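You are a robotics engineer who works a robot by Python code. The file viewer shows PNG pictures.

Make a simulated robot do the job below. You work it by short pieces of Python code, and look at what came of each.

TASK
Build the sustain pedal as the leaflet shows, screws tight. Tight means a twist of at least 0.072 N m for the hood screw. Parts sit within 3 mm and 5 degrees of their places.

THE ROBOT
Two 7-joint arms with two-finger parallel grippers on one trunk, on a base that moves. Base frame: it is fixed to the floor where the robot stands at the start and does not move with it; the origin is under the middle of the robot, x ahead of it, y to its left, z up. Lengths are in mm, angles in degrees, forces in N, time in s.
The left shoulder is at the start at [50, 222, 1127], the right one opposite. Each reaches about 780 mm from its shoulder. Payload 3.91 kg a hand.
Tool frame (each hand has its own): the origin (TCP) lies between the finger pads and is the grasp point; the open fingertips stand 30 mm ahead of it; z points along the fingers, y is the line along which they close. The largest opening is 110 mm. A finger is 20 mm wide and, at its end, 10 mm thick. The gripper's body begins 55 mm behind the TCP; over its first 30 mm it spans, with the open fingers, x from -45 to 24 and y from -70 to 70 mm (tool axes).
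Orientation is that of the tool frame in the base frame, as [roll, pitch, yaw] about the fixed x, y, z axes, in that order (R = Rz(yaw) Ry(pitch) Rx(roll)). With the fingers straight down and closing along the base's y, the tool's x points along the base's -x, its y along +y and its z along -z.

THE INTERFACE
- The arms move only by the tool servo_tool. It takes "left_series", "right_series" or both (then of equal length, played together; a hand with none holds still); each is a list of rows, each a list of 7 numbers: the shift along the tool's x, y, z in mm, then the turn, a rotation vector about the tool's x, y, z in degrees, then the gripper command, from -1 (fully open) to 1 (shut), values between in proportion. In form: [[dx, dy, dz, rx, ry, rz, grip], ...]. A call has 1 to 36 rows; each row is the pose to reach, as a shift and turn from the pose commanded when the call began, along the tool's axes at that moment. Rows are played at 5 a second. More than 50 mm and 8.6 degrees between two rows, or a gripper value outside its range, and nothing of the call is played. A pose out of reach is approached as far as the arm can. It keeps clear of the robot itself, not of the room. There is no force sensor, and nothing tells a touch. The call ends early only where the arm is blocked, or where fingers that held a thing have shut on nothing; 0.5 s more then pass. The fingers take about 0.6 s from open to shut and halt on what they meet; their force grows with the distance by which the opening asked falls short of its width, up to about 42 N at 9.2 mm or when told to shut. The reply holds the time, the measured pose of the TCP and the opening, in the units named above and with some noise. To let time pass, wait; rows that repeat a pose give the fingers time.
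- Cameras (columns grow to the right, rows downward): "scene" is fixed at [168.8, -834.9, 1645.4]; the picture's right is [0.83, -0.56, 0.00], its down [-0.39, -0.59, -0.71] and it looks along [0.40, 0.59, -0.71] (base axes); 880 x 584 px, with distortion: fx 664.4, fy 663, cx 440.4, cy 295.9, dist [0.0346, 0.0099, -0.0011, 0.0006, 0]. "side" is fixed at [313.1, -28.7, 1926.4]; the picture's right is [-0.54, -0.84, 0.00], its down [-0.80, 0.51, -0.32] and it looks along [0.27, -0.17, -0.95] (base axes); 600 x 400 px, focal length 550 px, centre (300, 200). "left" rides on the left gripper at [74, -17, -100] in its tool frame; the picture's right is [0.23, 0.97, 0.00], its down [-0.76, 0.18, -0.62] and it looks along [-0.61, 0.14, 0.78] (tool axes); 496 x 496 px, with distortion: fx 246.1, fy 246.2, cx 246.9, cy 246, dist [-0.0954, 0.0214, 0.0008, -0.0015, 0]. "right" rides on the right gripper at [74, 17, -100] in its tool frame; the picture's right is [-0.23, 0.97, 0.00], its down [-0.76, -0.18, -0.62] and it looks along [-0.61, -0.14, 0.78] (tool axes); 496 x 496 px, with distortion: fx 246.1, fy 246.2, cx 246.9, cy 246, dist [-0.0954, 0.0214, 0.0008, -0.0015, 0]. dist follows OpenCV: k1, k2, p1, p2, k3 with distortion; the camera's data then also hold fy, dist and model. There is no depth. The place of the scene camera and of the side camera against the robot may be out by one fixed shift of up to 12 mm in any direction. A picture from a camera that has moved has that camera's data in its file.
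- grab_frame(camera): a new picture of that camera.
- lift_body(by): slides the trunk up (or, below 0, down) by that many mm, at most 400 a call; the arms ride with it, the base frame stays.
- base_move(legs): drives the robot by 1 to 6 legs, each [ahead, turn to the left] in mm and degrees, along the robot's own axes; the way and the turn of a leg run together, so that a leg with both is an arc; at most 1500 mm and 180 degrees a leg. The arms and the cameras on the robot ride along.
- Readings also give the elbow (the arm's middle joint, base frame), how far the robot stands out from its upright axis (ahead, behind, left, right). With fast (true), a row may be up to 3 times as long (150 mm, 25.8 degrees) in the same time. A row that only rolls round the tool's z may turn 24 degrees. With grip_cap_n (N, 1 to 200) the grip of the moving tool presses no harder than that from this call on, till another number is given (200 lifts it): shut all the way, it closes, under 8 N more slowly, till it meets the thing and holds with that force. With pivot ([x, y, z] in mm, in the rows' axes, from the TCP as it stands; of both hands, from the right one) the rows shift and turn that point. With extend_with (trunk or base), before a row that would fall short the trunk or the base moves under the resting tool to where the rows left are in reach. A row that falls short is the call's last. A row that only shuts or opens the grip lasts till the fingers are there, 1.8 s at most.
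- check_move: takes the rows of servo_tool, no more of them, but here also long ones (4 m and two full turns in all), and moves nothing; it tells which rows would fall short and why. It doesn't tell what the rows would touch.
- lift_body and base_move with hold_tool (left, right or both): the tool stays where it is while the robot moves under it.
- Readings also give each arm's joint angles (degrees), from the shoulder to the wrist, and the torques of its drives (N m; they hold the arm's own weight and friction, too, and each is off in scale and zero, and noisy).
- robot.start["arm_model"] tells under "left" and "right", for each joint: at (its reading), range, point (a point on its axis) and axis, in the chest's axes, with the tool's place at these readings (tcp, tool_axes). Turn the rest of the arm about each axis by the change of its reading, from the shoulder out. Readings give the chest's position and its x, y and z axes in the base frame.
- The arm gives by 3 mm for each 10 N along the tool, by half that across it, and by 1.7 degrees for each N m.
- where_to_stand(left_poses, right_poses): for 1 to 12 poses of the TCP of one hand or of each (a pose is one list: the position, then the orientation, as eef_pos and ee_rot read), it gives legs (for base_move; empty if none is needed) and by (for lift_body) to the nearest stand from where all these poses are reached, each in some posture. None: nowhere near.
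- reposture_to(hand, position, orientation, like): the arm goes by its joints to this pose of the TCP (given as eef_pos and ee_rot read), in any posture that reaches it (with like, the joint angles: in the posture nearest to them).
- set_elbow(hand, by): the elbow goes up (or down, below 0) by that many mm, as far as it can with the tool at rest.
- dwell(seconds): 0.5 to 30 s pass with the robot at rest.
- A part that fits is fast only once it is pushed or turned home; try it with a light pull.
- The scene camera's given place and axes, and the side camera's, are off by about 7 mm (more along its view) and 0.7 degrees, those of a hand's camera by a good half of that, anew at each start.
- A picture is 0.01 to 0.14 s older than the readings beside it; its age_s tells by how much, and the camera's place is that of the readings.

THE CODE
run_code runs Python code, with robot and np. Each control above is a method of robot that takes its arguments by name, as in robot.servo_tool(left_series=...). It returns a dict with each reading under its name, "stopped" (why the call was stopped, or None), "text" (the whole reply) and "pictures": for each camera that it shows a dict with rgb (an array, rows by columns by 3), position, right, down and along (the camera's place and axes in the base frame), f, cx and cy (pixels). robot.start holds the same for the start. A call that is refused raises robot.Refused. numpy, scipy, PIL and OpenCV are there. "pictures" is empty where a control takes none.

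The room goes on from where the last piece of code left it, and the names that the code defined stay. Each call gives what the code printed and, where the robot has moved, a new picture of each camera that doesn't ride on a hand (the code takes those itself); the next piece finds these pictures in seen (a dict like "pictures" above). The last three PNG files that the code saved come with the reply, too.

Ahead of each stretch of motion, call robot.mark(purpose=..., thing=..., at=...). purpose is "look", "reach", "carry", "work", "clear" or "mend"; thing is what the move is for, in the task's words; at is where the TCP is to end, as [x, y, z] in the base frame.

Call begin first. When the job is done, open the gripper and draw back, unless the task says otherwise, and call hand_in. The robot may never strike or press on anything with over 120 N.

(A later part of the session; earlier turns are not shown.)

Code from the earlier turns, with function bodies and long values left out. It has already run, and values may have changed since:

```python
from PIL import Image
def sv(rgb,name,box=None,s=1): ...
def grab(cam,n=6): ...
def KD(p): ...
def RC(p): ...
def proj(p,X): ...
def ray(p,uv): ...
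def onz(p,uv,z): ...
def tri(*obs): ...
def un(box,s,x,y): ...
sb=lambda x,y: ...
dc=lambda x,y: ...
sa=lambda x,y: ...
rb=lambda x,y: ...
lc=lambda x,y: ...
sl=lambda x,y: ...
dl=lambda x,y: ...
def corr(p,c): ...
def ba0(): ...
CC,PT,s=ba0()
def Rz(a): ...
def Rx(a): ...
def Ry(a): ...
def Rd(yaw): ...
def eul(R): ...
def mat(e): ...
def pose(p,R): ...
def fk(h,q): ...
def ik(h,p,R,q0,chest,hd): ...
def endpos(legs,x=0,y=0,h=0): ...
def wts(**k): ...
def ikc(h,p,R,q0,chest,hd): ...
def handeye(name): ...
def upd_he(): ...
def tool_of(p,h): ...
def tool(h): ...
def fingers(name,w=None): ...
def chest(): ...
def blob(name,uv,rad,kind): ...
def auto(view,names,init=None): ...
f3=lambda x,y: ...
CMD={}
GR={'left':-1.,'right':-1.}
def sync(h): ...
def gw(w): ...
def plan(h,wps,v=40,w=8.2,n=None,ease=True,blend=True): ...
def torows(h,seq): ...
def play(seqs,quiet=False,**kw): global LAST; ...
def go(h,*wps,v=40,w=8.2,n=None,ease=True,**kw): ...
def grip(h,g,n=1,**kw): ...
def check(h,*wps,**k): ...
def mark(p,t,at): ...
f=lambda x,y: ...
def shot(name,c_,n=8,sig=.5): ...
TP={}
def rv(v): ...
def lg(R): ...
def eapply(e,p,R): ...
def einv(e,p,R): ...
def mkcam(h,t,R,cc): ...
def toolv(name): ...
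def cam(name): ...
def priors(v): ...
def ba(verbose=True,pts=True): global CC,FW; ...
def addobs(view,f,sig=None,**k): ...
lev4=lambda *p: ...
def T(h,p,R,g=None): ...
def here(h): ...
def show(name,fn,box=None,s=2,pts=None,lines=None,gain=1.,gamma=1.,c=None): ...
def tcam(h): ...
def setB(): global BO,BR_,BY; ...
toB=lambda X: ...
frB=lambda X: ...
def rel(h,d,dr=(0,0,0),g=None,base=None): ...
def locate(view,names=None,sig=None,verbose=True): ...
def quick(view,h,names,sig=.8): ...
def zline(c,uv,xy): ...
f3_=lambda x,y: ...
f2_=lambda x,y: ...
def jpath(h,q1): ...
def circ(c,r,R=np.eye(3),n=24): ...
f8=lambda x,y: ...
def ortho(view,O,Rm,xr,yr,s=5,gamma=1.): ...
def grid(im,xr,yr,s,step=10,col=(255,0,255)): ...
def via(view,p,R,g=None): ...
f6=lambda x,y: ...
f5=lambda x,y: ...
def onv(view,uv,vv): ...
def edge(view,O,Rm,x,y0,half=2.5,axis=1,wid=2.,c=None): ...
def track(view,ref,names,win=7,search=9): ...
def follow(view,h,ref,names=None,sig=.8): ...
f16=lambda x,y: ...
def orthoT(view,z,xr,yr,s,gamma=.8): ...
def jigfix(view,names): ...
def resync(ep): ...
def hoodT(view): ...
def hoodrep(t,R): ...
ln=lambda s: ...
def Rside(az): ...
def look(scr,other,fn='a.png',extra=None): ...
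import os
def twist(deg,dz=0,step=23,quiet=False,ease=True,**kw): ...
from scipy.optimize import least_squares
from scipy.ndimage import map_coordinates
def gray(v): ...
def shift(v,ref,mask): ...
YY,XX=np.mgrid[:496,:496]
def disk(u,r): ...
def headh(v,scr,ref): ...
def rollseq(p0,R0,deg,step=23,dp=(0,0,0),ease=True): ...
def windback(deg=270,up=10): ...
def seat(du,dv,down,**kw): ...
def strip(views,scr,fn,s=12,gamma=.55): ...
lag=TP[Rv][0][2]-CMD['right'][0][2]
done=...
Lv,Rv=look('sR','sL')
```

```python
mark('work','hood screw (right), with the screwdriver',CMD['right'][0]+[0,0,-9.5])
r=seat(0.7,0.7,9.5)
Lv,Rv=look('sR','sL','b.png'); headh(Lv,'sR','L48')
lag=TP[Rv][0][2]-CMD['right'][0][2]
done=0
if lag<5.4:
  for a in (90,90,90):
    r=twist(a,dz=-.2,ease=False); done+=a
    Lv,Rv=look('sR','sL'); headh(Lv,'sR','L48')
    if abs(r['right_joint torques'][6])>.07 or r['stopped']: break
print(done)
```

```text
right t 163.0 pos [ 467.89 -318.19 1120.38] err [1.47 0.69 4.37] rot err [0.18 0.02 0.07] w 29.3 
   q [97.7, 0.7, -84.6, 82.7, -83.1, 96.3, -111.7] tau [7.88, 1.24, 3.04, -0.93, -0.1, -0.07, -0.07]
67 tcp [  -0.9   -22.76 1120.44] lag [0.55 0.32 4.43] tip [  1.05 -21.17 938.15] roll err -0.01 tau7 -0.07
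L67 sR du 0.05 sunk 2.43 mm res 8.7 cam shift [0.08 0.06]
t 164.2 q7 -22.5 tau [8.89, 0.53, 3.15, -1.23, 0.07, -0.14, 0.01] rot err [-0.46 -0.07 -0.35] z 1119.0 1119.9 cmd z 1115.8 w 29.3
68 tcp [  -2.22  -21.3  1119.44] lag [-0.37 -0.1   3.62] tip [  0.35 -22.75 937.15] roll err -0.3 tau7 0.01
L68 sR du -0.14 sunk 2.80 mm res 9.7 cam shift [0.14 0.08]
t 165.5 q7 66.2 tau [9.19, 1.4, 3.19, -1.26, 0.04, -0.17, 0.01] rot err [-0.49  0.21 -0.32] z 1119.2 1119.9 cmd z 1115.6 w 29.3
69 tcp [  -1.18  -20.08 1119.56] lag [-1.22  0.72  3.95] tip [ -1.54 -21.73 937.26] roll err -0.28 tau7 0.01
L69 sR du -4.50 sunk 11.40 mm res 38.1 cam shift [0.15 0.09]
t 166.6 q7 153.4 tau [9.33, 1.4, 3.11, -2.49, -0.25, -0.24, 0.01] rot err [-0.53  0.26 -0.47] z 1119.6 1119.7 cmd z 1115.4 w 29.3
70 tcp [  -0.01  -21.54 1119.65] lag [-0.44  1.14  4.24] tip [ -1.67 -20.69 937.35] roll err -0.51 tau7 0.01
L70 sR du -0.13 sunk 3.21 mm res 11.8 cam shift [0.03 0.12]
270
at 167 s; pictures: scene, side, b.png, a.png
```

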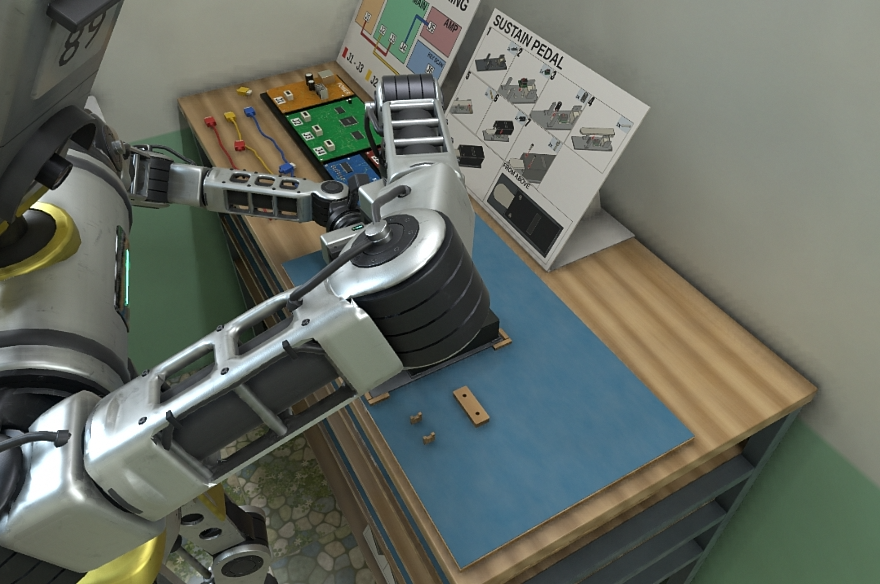

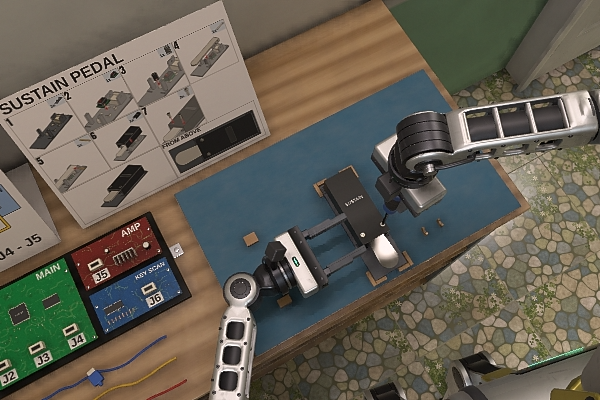

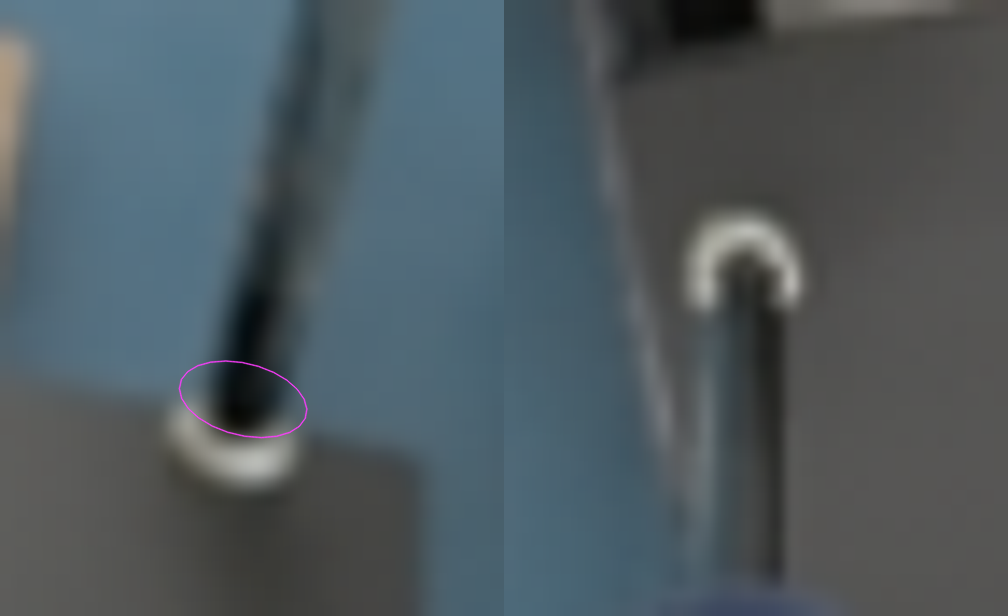

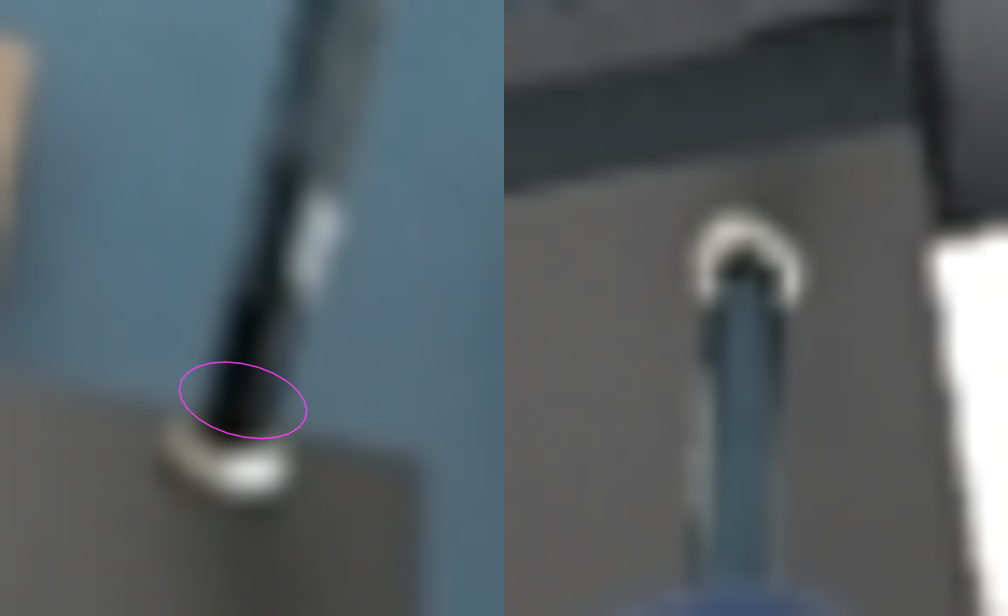

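```python
def shift(v,ref,mask,x0=(0,0)):
    a,b=gray(ref),gray(v); ys,xs=np.nonzero(mask); t=a[ys,xs]
    def f(x): return map_coordinates(b,[ys+x[1],xs+x[0]],order=3)*x[2]+x[3]-t
    s=least_squares(f,[x0[0],x0[1],1,0],x_scale=[1,1,.1,10]); return s.x[:2],np.sqrt(np.mean(s.fun**2))
def headh(v,scr,ref,guess=0,refs=0):
    X=PT[scr]-[0,0,refs]
    u=proj(cam(ref),X)[0]; dz=proj(cam(ref),X+[0,0,-1])[0]-u; du=proj(cam(ref),X+BR_[:,0])[0]-u; k=np.linalg.norm(du)
    al=((XX-u[0])*dz[0]+(YY-u[1])*dz[1])/np.linalg.norm(dz)
    m=disk(u+dz*1.0,6*k)&(al>1.2*k)&(al<5.5*k)
    s,e=shift(v,ref,m,dz*(guess-refs))
    m0=np.zeros((496,496),bool); m0[196:226,205:221]=True; m0[205:236,252:270]=True
    s0,e0=shift(v,ref,m0); d=np.linalg.solve(np.c_[du,dz],s-s0); d[1]+=refs
    print('  ',v,scr,'du %.2f sunk %.2f mm'%tuple(d),'res %.1f'%e); return d
headh('L69','sR','L48',3)
mark('work','hood screw (right), with the screwdriver',CMD['right'][0]+[0,0,9.5])
r=windback(270,9.5)
Lv,Rv=look('sR','sL'); headh(Lv,'sR','L48',3); headh(Lv,'sR','L24',3); headh(Lv,'sR','L52',3,.5);
strip(['L52','L56','L61','L66',Lv],'sR','b.png',11)
```

```text
L69 sR du -0.06 sunk 3.02 mm res 10.1
right t 170.1 pos [ 467.66 -317.59 1124.2 ] err [ 1.24  1.29 -0.71] rot err [-0.07  0.07  0.57] w 29.3 
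   q [97.9, 0.5, -83.5, 82.3, -83.1, 97.6, -112.3] tau [10.58, 1.17, 5.01, -0.59, 0.01, -0.09, -0.05]
71 tcp [  -1.33  -22.49 1125.05] lag [0.12 0.59 0.14] tip [  0.42 -21.79 942.75] roll err -0.51 tau7 -0.05
   L71 sR du -0.37 sunk 2.93 mm res 11.4
   L71 sR du 0.16 sunk 2.90 mm res 9.7
   L71 sR du -0.29 sunk 2.97 mm res 9.4
at 170 s; pictures: scene, side, a.png, b.png
```

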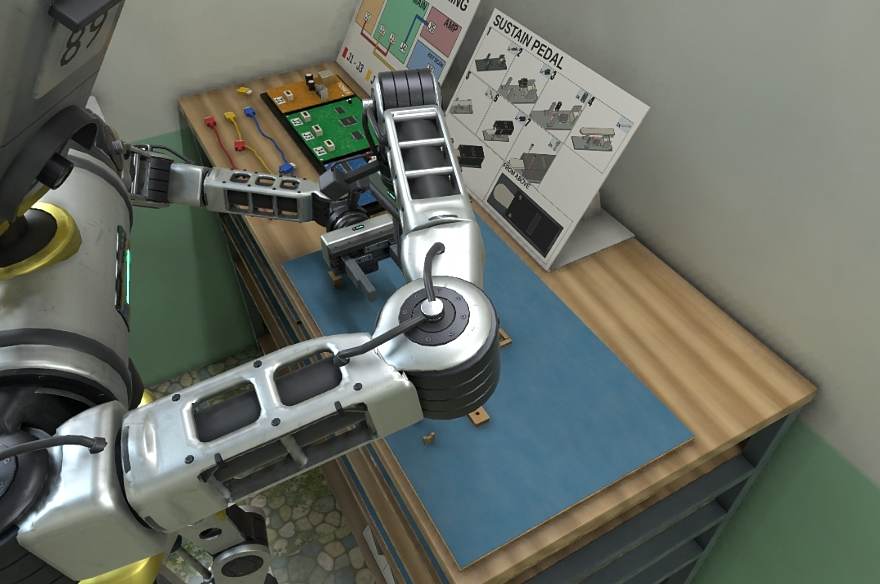

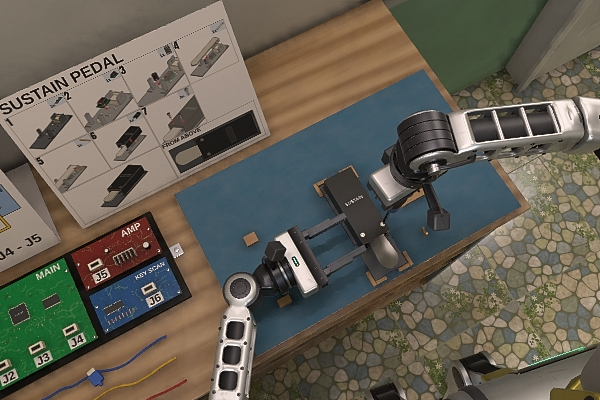

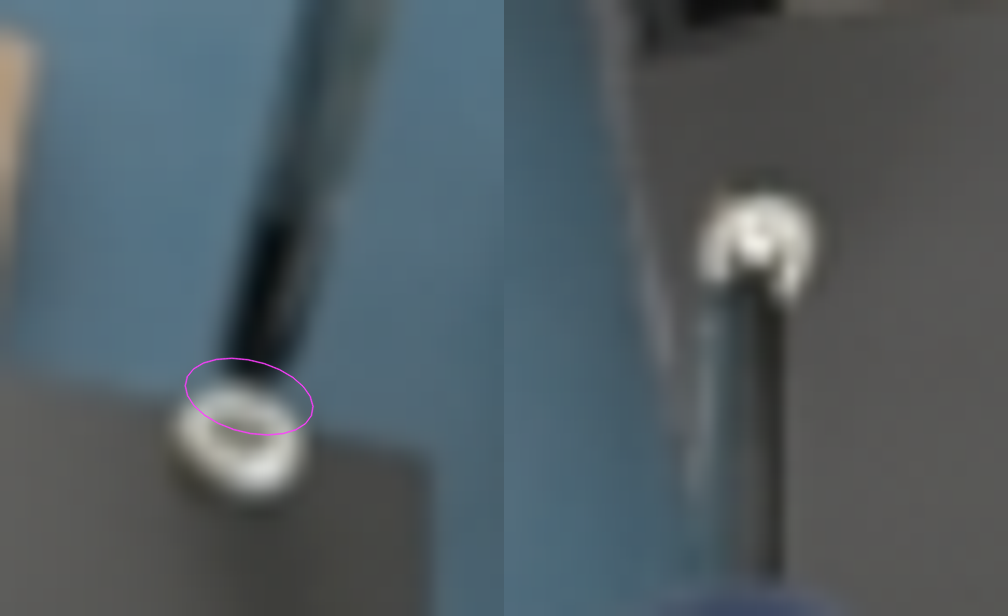

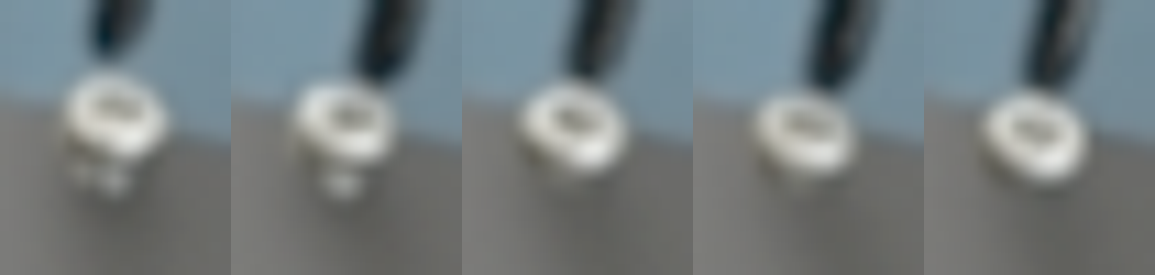

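```python
mark('work','hood screw (right), with the screwdriver',CMD['right'][0]+[0,0,-9.5])
r=seat(-0.1,0,9.7)
Lv,Rv=look('sR','sL','b.png'); headh(Lv,'sR','L48',3)
lag=TP[Rv][0][2]-CMD['right'][0][2]
done=0
if lag<5.6:
  for a in (45,)*6:
    r=twist(a,dz=-.1,ease=False); done+=a
    Lv,Rv=look('sR','sL'); headh(Lv,'sR','L48',3.3)
    if abs(r['right_joint torques'][6])>.06 or r['stopped']: break
print(done)
```

```text
right t 170.9 pos [ 466.74 -317.58 1117.76] err [0.42 1.29 2.55] rot err [ 0.01 -0.08  0.32] w 29.3 
   q [97.3, 0.6, -84.0, 82.8, -83.7, 96.8, -111.9] tau [8.01, 0.18, 2.81, -0.79, 0.1, -0.1, -0.05]
72 tcp [  -1.59  -22.5  1118.78] lag [-0.04  0.58  3.57] tip [  0.7  -21.48 936.49] roll err -0.28 tau7 -0.05
   L72 sR du -0.08 sunk 3.16 mm res 12.8
t 171.6 q7 -67.1 tau [8.54, 1.11, 2.74, -0.25, 0.0, -0.17, 0.01] rot err [-0.16 -0.27 -0.42] z 1119.5 1118.2 cmd z 1115.1 w 29.3
73 tcp [  -2.55  -21.07 1118.84] lag [-0.41  1.15  3.73] tip [  0.33 -21.53 936.56] roll err -0.38 tau7 0.01
   L73 sR du -0.19 sunk 3.17 mm res 12.1
t 172.4 q7 -22.3 tau [8.51, 1.08, 2.8, -0.5, 0.08, -0.13, 0.02] rot err [-0.47 -0.22 -0.44] z 1118.8 1118.9 cmd z 1115.0 w 29.3
74 tcp [  -1.59  -20.69 1118.83] lag [0.35 0.5  3.82] tip [  1.   -22.37 936.55] roll err -0.49 tau7 0.02
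   L74 sR du -0.13 sunk 3.34 mm res 10.6
t 173.4 q7 21.9 tau [8.33, 1.44, 2.77, -0.77, 0.04, -0.19, 0.24] rot err [-0.59 -0.05 -0.67] z 1119.1 1120.2 cmd z 1114.9 w 29.3
75 tcp [  -0.99  -20.02 1119.67] lag [0.09 0.59 4.76] tip [  0.   -22.4  937.39] roll err -0.66 tau7 0.24
   L75 sR du -0.13 sunk 3.18 mm res 11.1
135
at 173 s; pictures: scene, side, b.png, a.png
```

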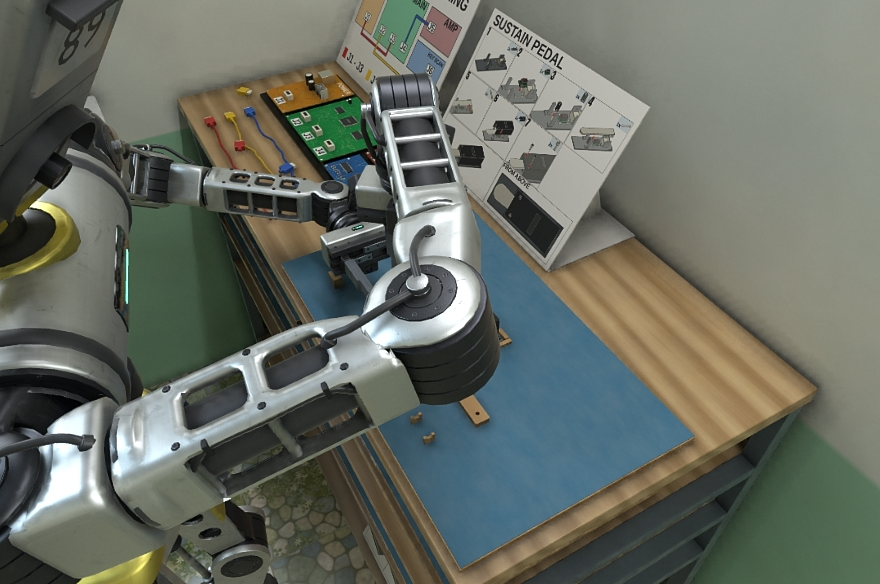

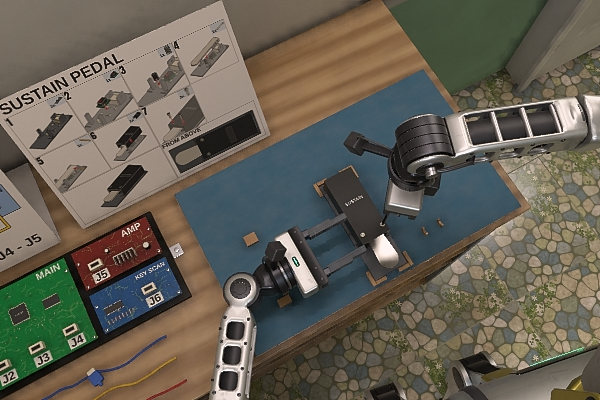

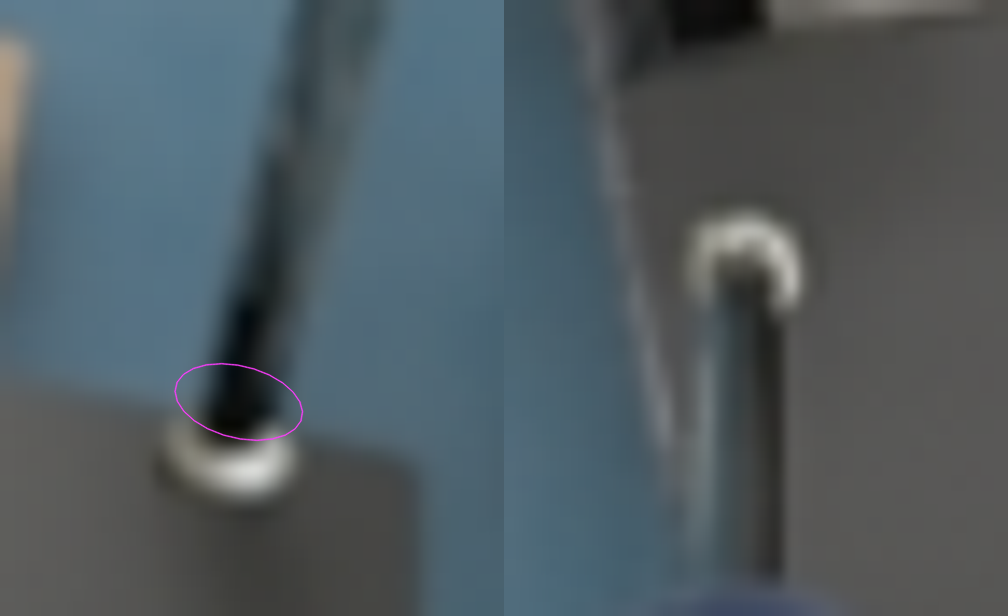

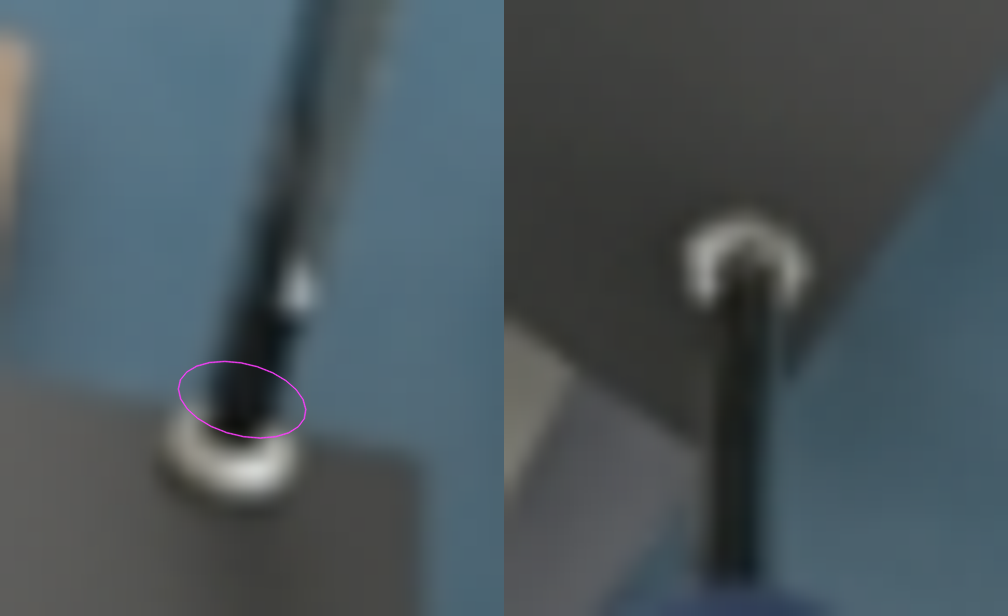

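```python
p0,R0=CMD['right']; g=GR['right']; d=PT['sL']-PT['sR']
up=1129.5-p0[2]
seq=[(p0+[0,0,up*.5],R0,g),(p0+[0,0,up],R0,g)]+rollseq(p0+[0,0,up],R0,-180,dp=d+[0,0,-1.5])
print(toB(seq[-1][0]))
mark('reach','hood screw (left), with the screwdriver',seq[-1][0])
try: r=play({'right':seq})
except robot.Refused as e: print('refused',e); r=None
if r: Lv,Rv=look('sL','sR'); headh(Lv,'sR','L52',3,.5); headh(Lv,'sL','L48'); show(Lv,'b.png',(190,190,290,290),9,gamma=.7)
```

```text
[  -0.57   20.58 1128.  ]
refused row 3 steps farther than a row can; nothing moved
at 173 s; pictures: scene, side
```

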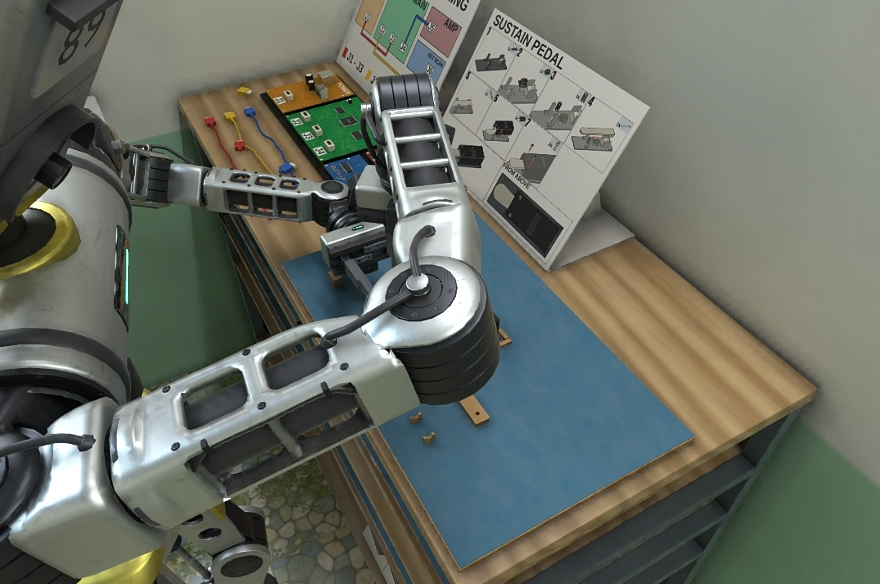

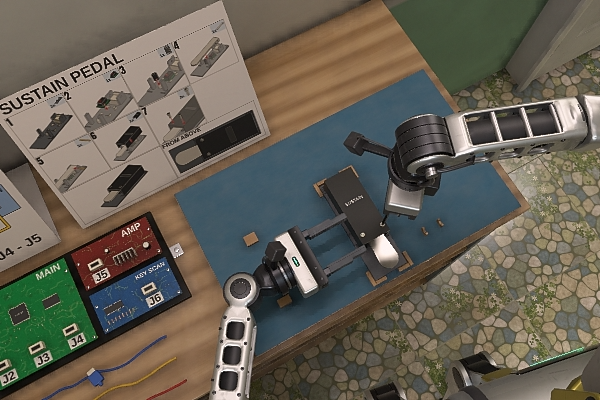

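```python
seq=[(p0+[0,0,up*.5],R0,g),(p0+[0,0,up],R0,g)]
seq+=rollseq(seq[-1][0],seq[-1][1],-41,step=8.3,dp=d+[0,0,-1.5])
seq+=rollseq(seq[-1][0],seq[-1][1],-139,step=23.3)
print(len(seq),toB(seq[-1][0]))
mark('reach','hood screw (left), with the screwdriver',seq[-1][0])
r=play({'right':seq})
Lv,Rv=look('sL','sR'); headh(Lv,'sR','L52',3,.5); headh(Lv,'sL','L48'); show(Lv,'b.png',(190,190,290,290),9,gamma=.7)
```

```text
15 [  -0.57   20.58 1128.  ]
right t 176.8 pos [ 471.48 -274.79 1128.74] err [1.32 0.58 0.74] rot err [-0.18  0.16  0.34] w 29.3 
   q [97.7, -8.0, -82.4, 74.3, -84.5, 98.4, -156.6] tau [10.49, 1.73, 4.62, -0.41, -0.01, -0.07, 0.0]
76 tcp [   0.35   21.46 1128.42] lag [0.92 0.89 0.42] tip [  1.06  22.72 946.12] roll err -0.34 tau7 0.0
   L76 sR du 1.93 sunk 2.57 mm res 25.2
   L76 sL du 0.12 sunk 0.07 mm res 14.2
at 177 s; pictures: scene, side, a.png, b.png
```

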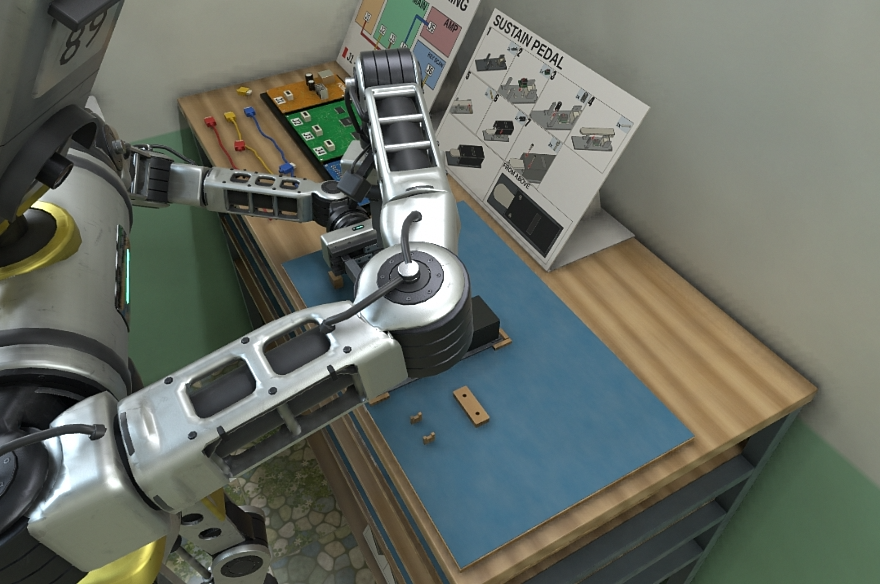

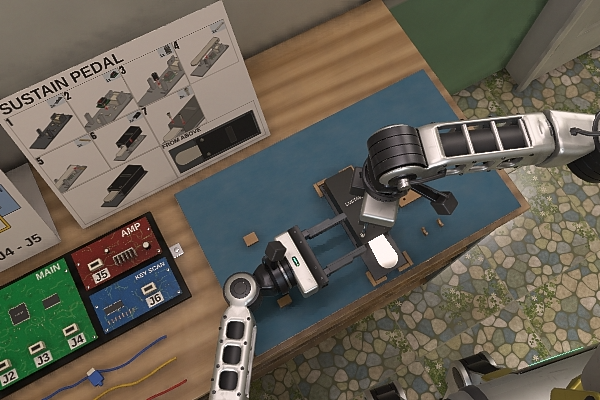

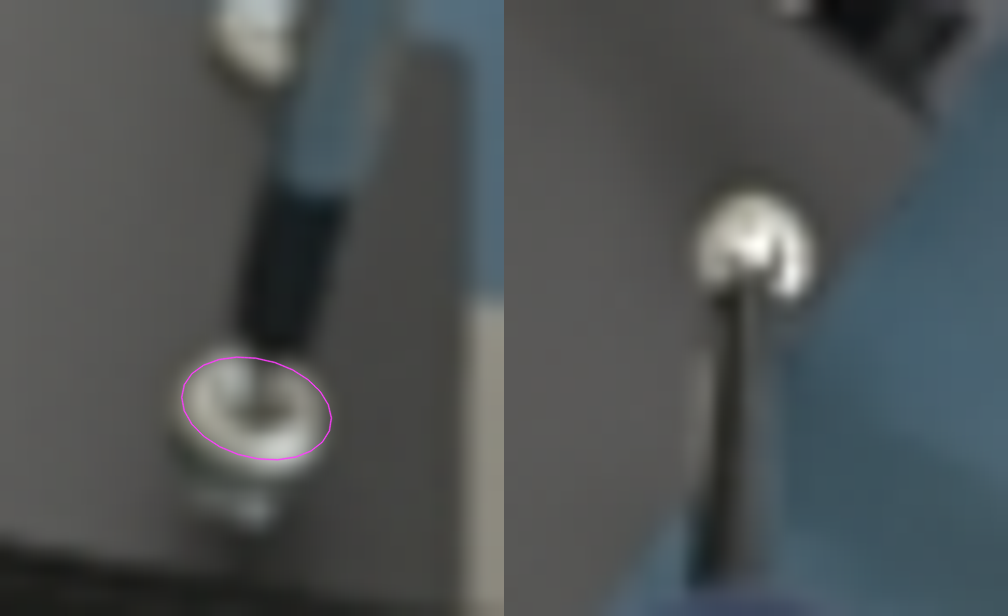

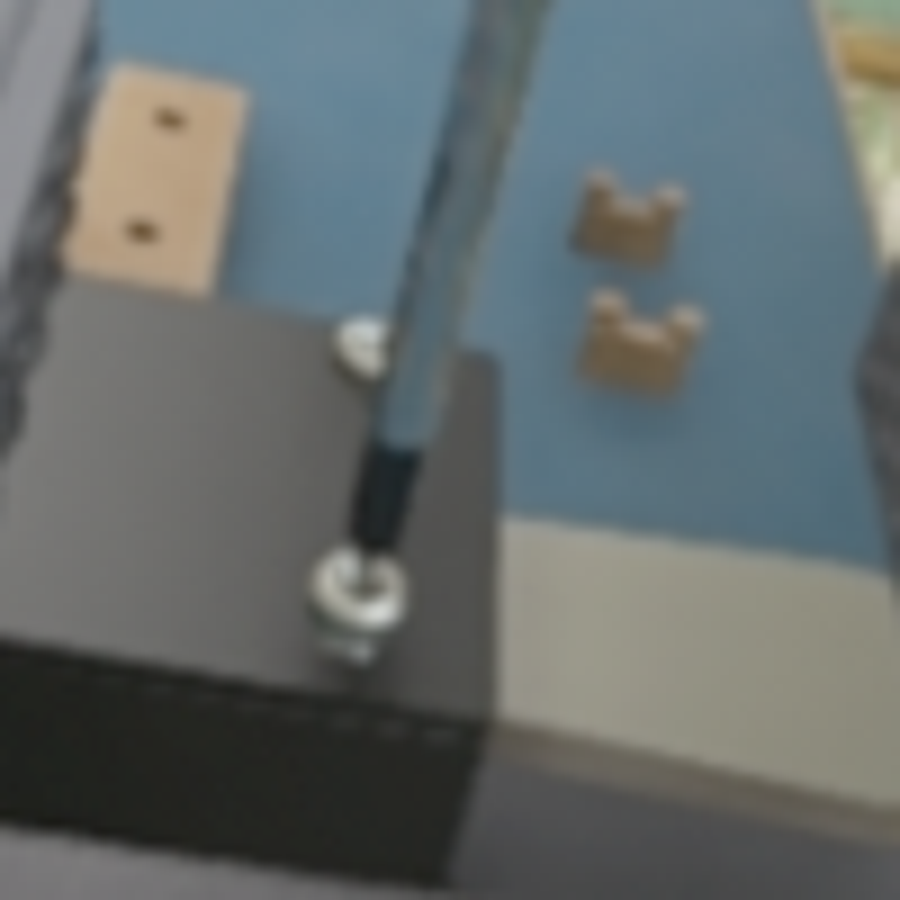

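```python
mark('work','hood screw (left), with the screwdriver',CMD['right'][0]+[0,0,-9.5])
r=seat(0.1,0,9.4)
Lv,Rv=look('sL','sR'); headh(Lv,'sL','L48'); LREF=Lv
```

```text
right t 177.6 pos [ 470.95 -275.88 1122.98] err [ 0.68 -0.5   4.38] rot err [0.19 0.27 0.14] w 29.3 
   q [97.1, -7.8, -82.7, 74.5, -84.8, 97.9, -156.6] tau [7.87, 1.2, 2.7, -0.73, -0.26, -0.03, -0.04]
77 tcp [  -0.09   21.04 1122.74] lag [0.38 0.46 4.14] tip [  0.17  23.31 940.45] roll err -0.14 tau7 -0.04
   L77 sL du 0.35 sunk 0.21 mm res 12.5
at 178 s; pictures: scene, side, a.png
```

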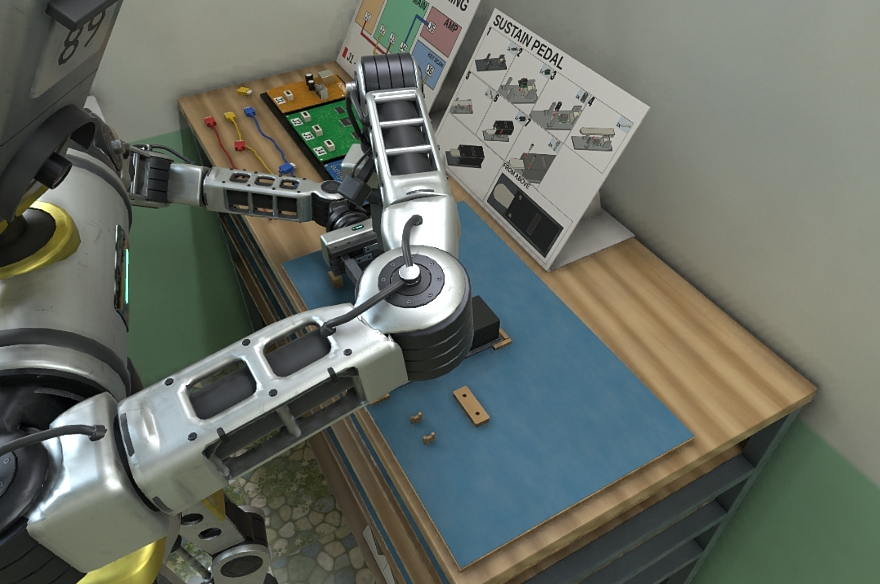

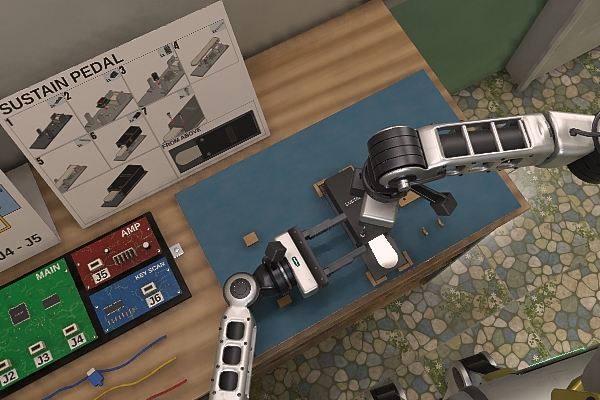

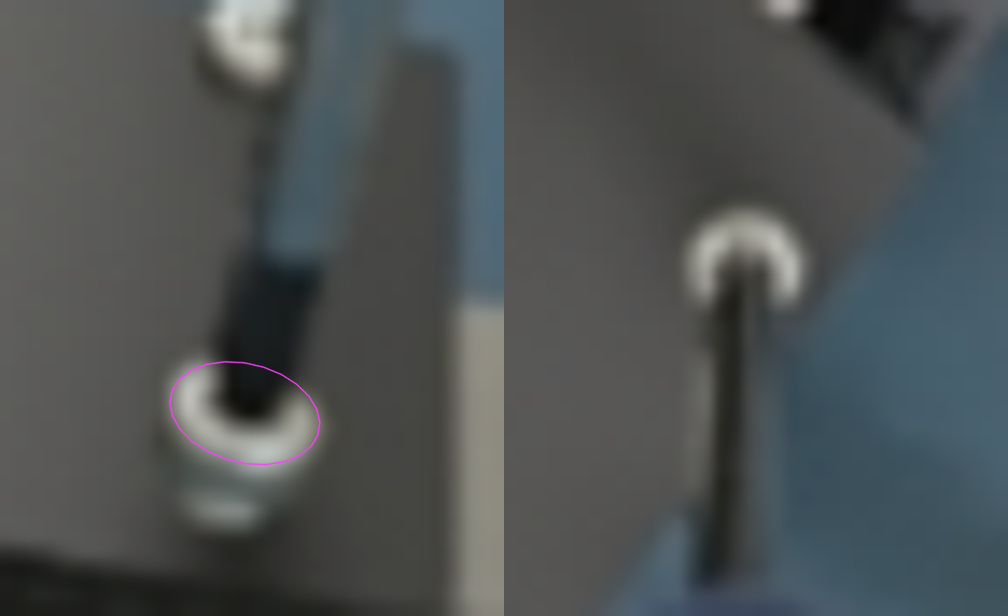

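```python
print(robot.check_move(right_series=torows('right',rollseq(*CMD['right'],315)))['text'])
r=twist(315,dz=-.6)
Lv,Rv=look('sL','sR','b.png'); headh(Lv,'sL','L48',.6)
if not r['stopped'] and abs(r['right_joint torques'][6])<.08:
    mark('work','hood screw (left), with the screwdriver',CMD['right'][0]+[0,0,9.5])
    r=windback(270,9.5)
    Lv,Rv=look('sL','sR'); headh(Lv,'sL','L48',.6)
```

```text
right hand would fall short: row 9, 10, 11, 12, 13, 14, 15 (row 9: joint 7 at its end (1 is at the shoulder); short by 2.0 mm and 152.0 degrees; another posture of the arm reaches the last pose; with extend_with the robot looks for a place from which the rows are in reach)
t 181.0 q7 155.3 tau [8.68, 2.31, 2.89, -1.5, 0.14, -0.17, -0.04] rot err [-0.19  0.14 -0.42] z 1120.6 1121.7 cmd z 1118.0 w 29.3
78 tcp [   0.39   20.97 1121.17] lag [-0.   -0.2   3.17] tip [ -0.28  22.22 938.87] roll err -0.38 tau7 -0.04
   L78 sL du 0.45 sunk 0.97 mm res 9.9
right t 184.3 pos [ 469.85 -273.78 1127.11] err [ 0.59  1.34 -0.38] rot err [-0.1   0.06  0.15] w 29.3 
   q [98.5, -8.1, -83.1, 74.2, -83.6, 97.9, -111.4] tau [11.18, 0.78, 4.71, -1.01, 0.15, 0.04, -0.02]
79 tcp [  -0.99   21.73 1128.16] lag [0.51 0.96 0.66] tip [  0.8   22.07 945.86] roll err -0.15 tau7 -0.02
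   L79 sL du 0.28 sunk 0.59 mm res 9.0
at 184 s; pictures: scene, side, b.png, a.png
```

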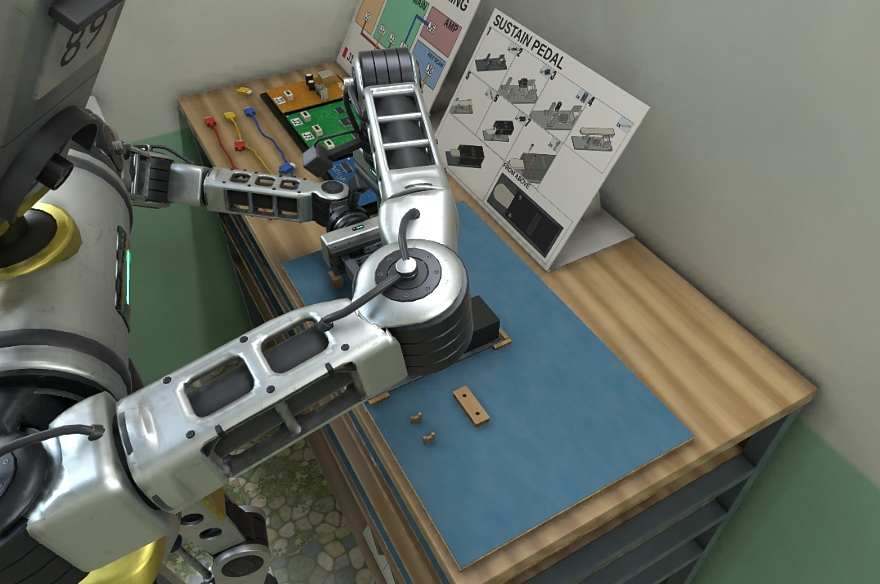

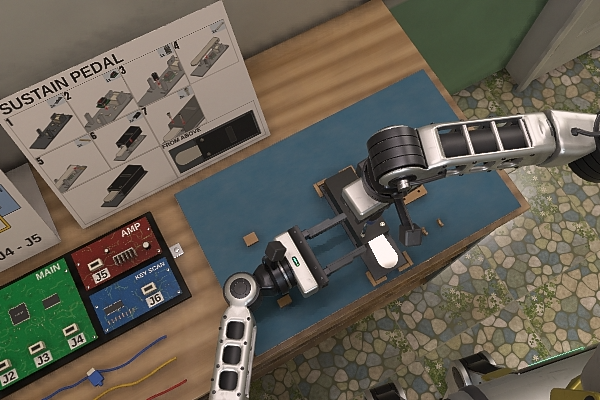

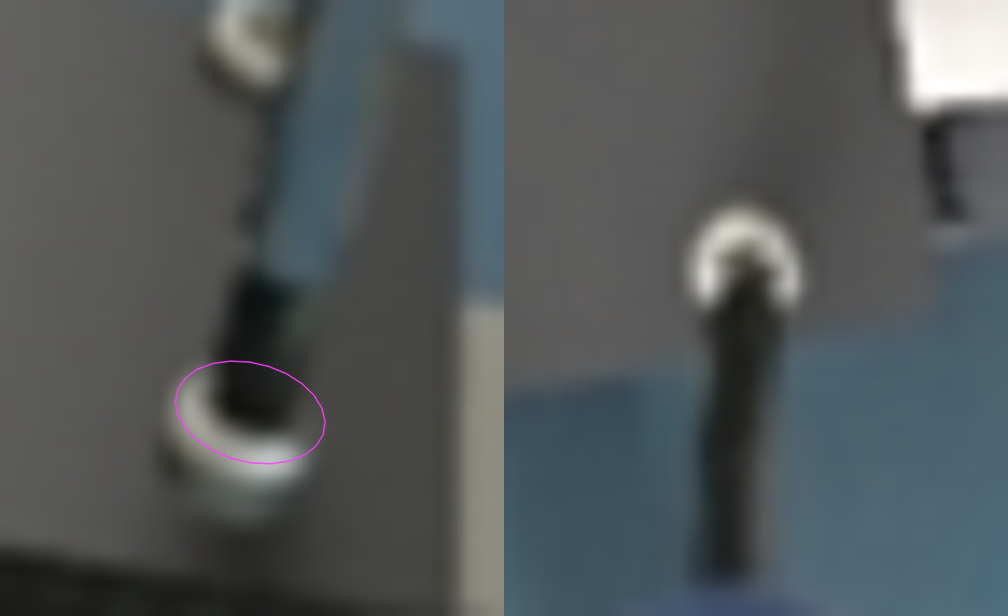

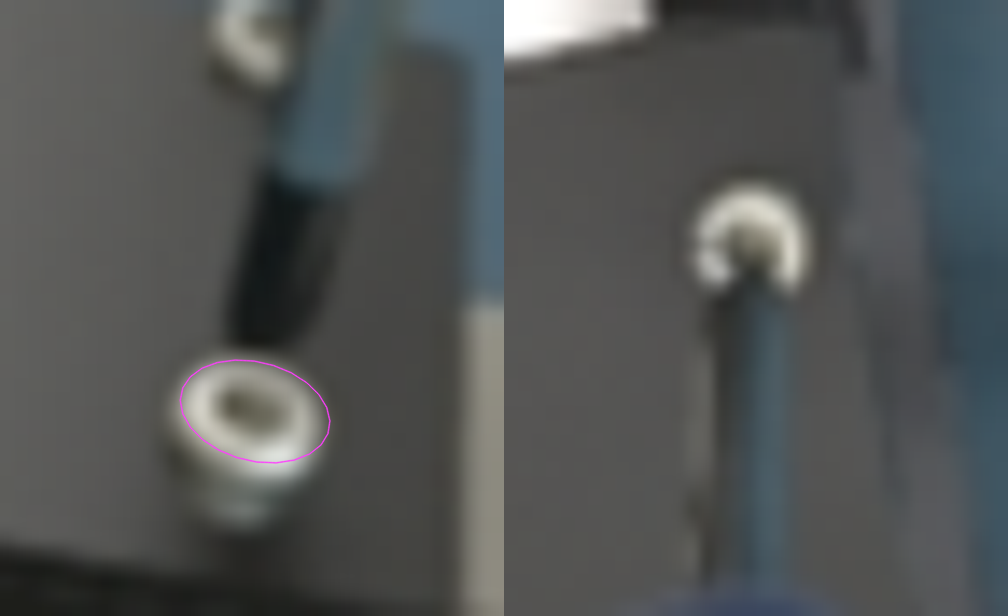

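```python
def stroke(du,dv,n,down=9.7,deg=270,back=True):
    p0,R0=CMD['right']; g=GR['right']; d=BR_@np.array([du,dv,0.])
    mark('work','hood screw (left), with the screwdriver',p0+d+[0,0,-down])
    seq=[(p0+d+[0,0,-down*.3],R0,g),(p0+d+[0,0,-down*.75],R0,g),(p0+d+[0,0,-down],R0,g)]
    seq+=rollseq(seq[-1][0],R0,deg,dp=(0,0,-.8*deg/360))
    r=play({'right':seq})
    Lv,Rv=look('sL','sR','b.png'); headh(Lv,'sL','L48',.6*n+.2)
    if back and not r['stopped'] and abs(r['right_joint torques'][6])<.08:
        mark('work','hood screw (left), with the screwdriver',CMD['right'][0]+[0,0,9.5])
        r=windback(270,9.5)
        Lv,Rv=look('sL','sR'); headh(Lv,'sL','L48',.6*n)
    return r
r=stroke(0,0,2,9.9)
```

```text
right t 187.9 pos [ 470.31 -275.76 1121.1 ] err [-0.85 -0.91  4.1 ] rot err [0.   0.29 0.35] w 29.3 
   q [107.6, -7.7, -95.6, 74.2, -71.0, 87.3, 155.8] tau [7.74, 2.06, 2.74, -1.74, -0.16, -0.06, 0.0]
80 tcp [  -0.09   20.7  1121.15] lag [-0.47 -0.47  4.15] tip [ -0.94  22.49 938.85] roll err -0.35 tau7 0.0
   L80 sL du 0.32 sunk 1.48 mm res 12.8
right t 191.3 pos [ 470.26 -274.32 1126.62] err [1.   0.8  0.13] rot err [0.02 0.11 0.42] w 29.3 
   q [97.8, -7.7, -82.7, 74.8, -84.2, 98.1, -111.5] tau [10.35, 1.45, 4.85, -0.41, 0.05, -0.07, -0.02]
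81 tcp [  -0.14   21.12 1126.61] lag [1.35 0.35 0.12] tip [  1.56  21.81 944.31] roll err -0.38 tau7 -0.02
   L81 sL du 0.37 sunk 1.24 mm res 7.9
at 191 s; pictures: scene, side, b.png, a.png
```

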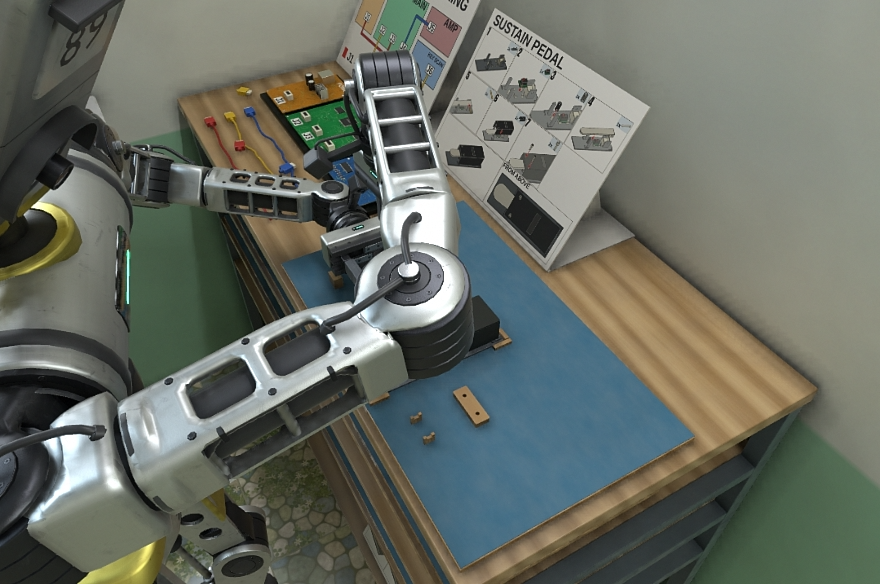

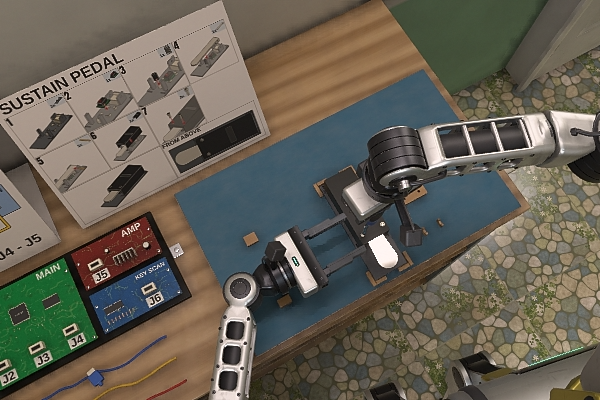

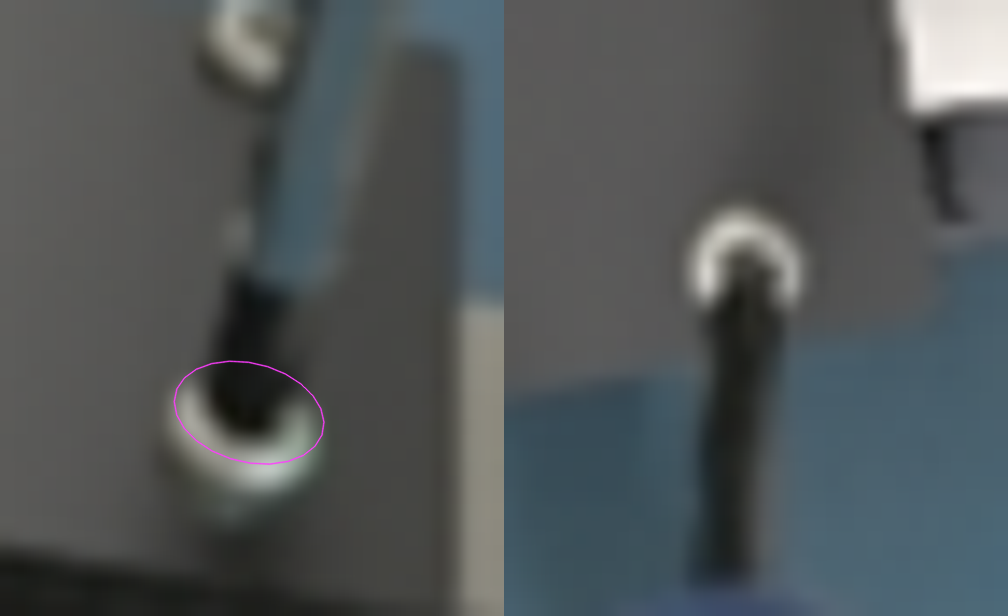

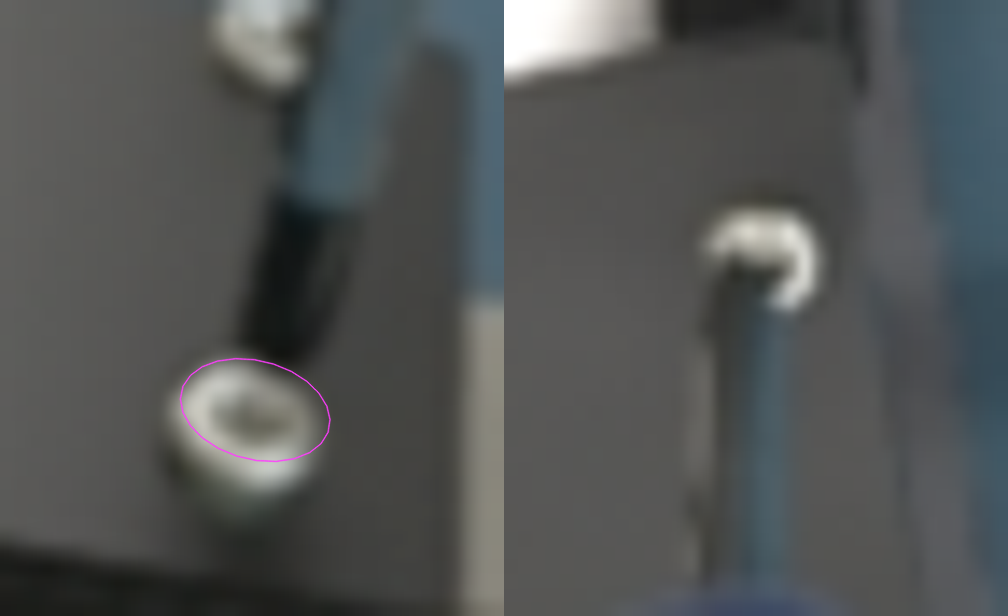

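```python
r=stroke(0.4,0.7,3,9.5)
```

```text
right t 194.9 pos [ 470.1  -275.16 1120.2 ] err [-1.5  -0.99  3.8 ] rot err [-0.24  0.25  0.4 ] w 29.3 
   q [106.6, -7.8, -94.4, 74.2, -72.5, 88.3, 156.3] tau [8.87, 0.94, 2.93, -1.81, 0.07, -0.17, -0.02]
82 tcp [   0.21   21.37 1120.15] lag [-0.57 -0.5   3.75] tip [ -0.54  22.3  937.85] roll err -0.32 tau7 -0.02
   L82 sL du 0.29 sunk 2.13 mm res 15.2
right t 198.2 pos [ 470.37 -275.09 1125.55] err [ 0.67 -0.64 -0.34] rot err [ 0.01 -0.07  0.46] w 29.3 
   q [97.6, -7.7, -82.5, 74.9, -84.5, 98.2, -111.4] tau [10.37, 0.63, 4.85, -0.48, 0.0, -0.06, -0.04]
83 tcp [  -1.18   20.21 1125.68] lag [-0.08 -1.26 -0.22] tip [  0.96  20.92 943.38] roll err -0.4 tau7 -0.04
   L83 sL du 0.29 sunk 1.65 mm res 8.9
at 198 s; pictures: scene, side, b.png, a.png
```

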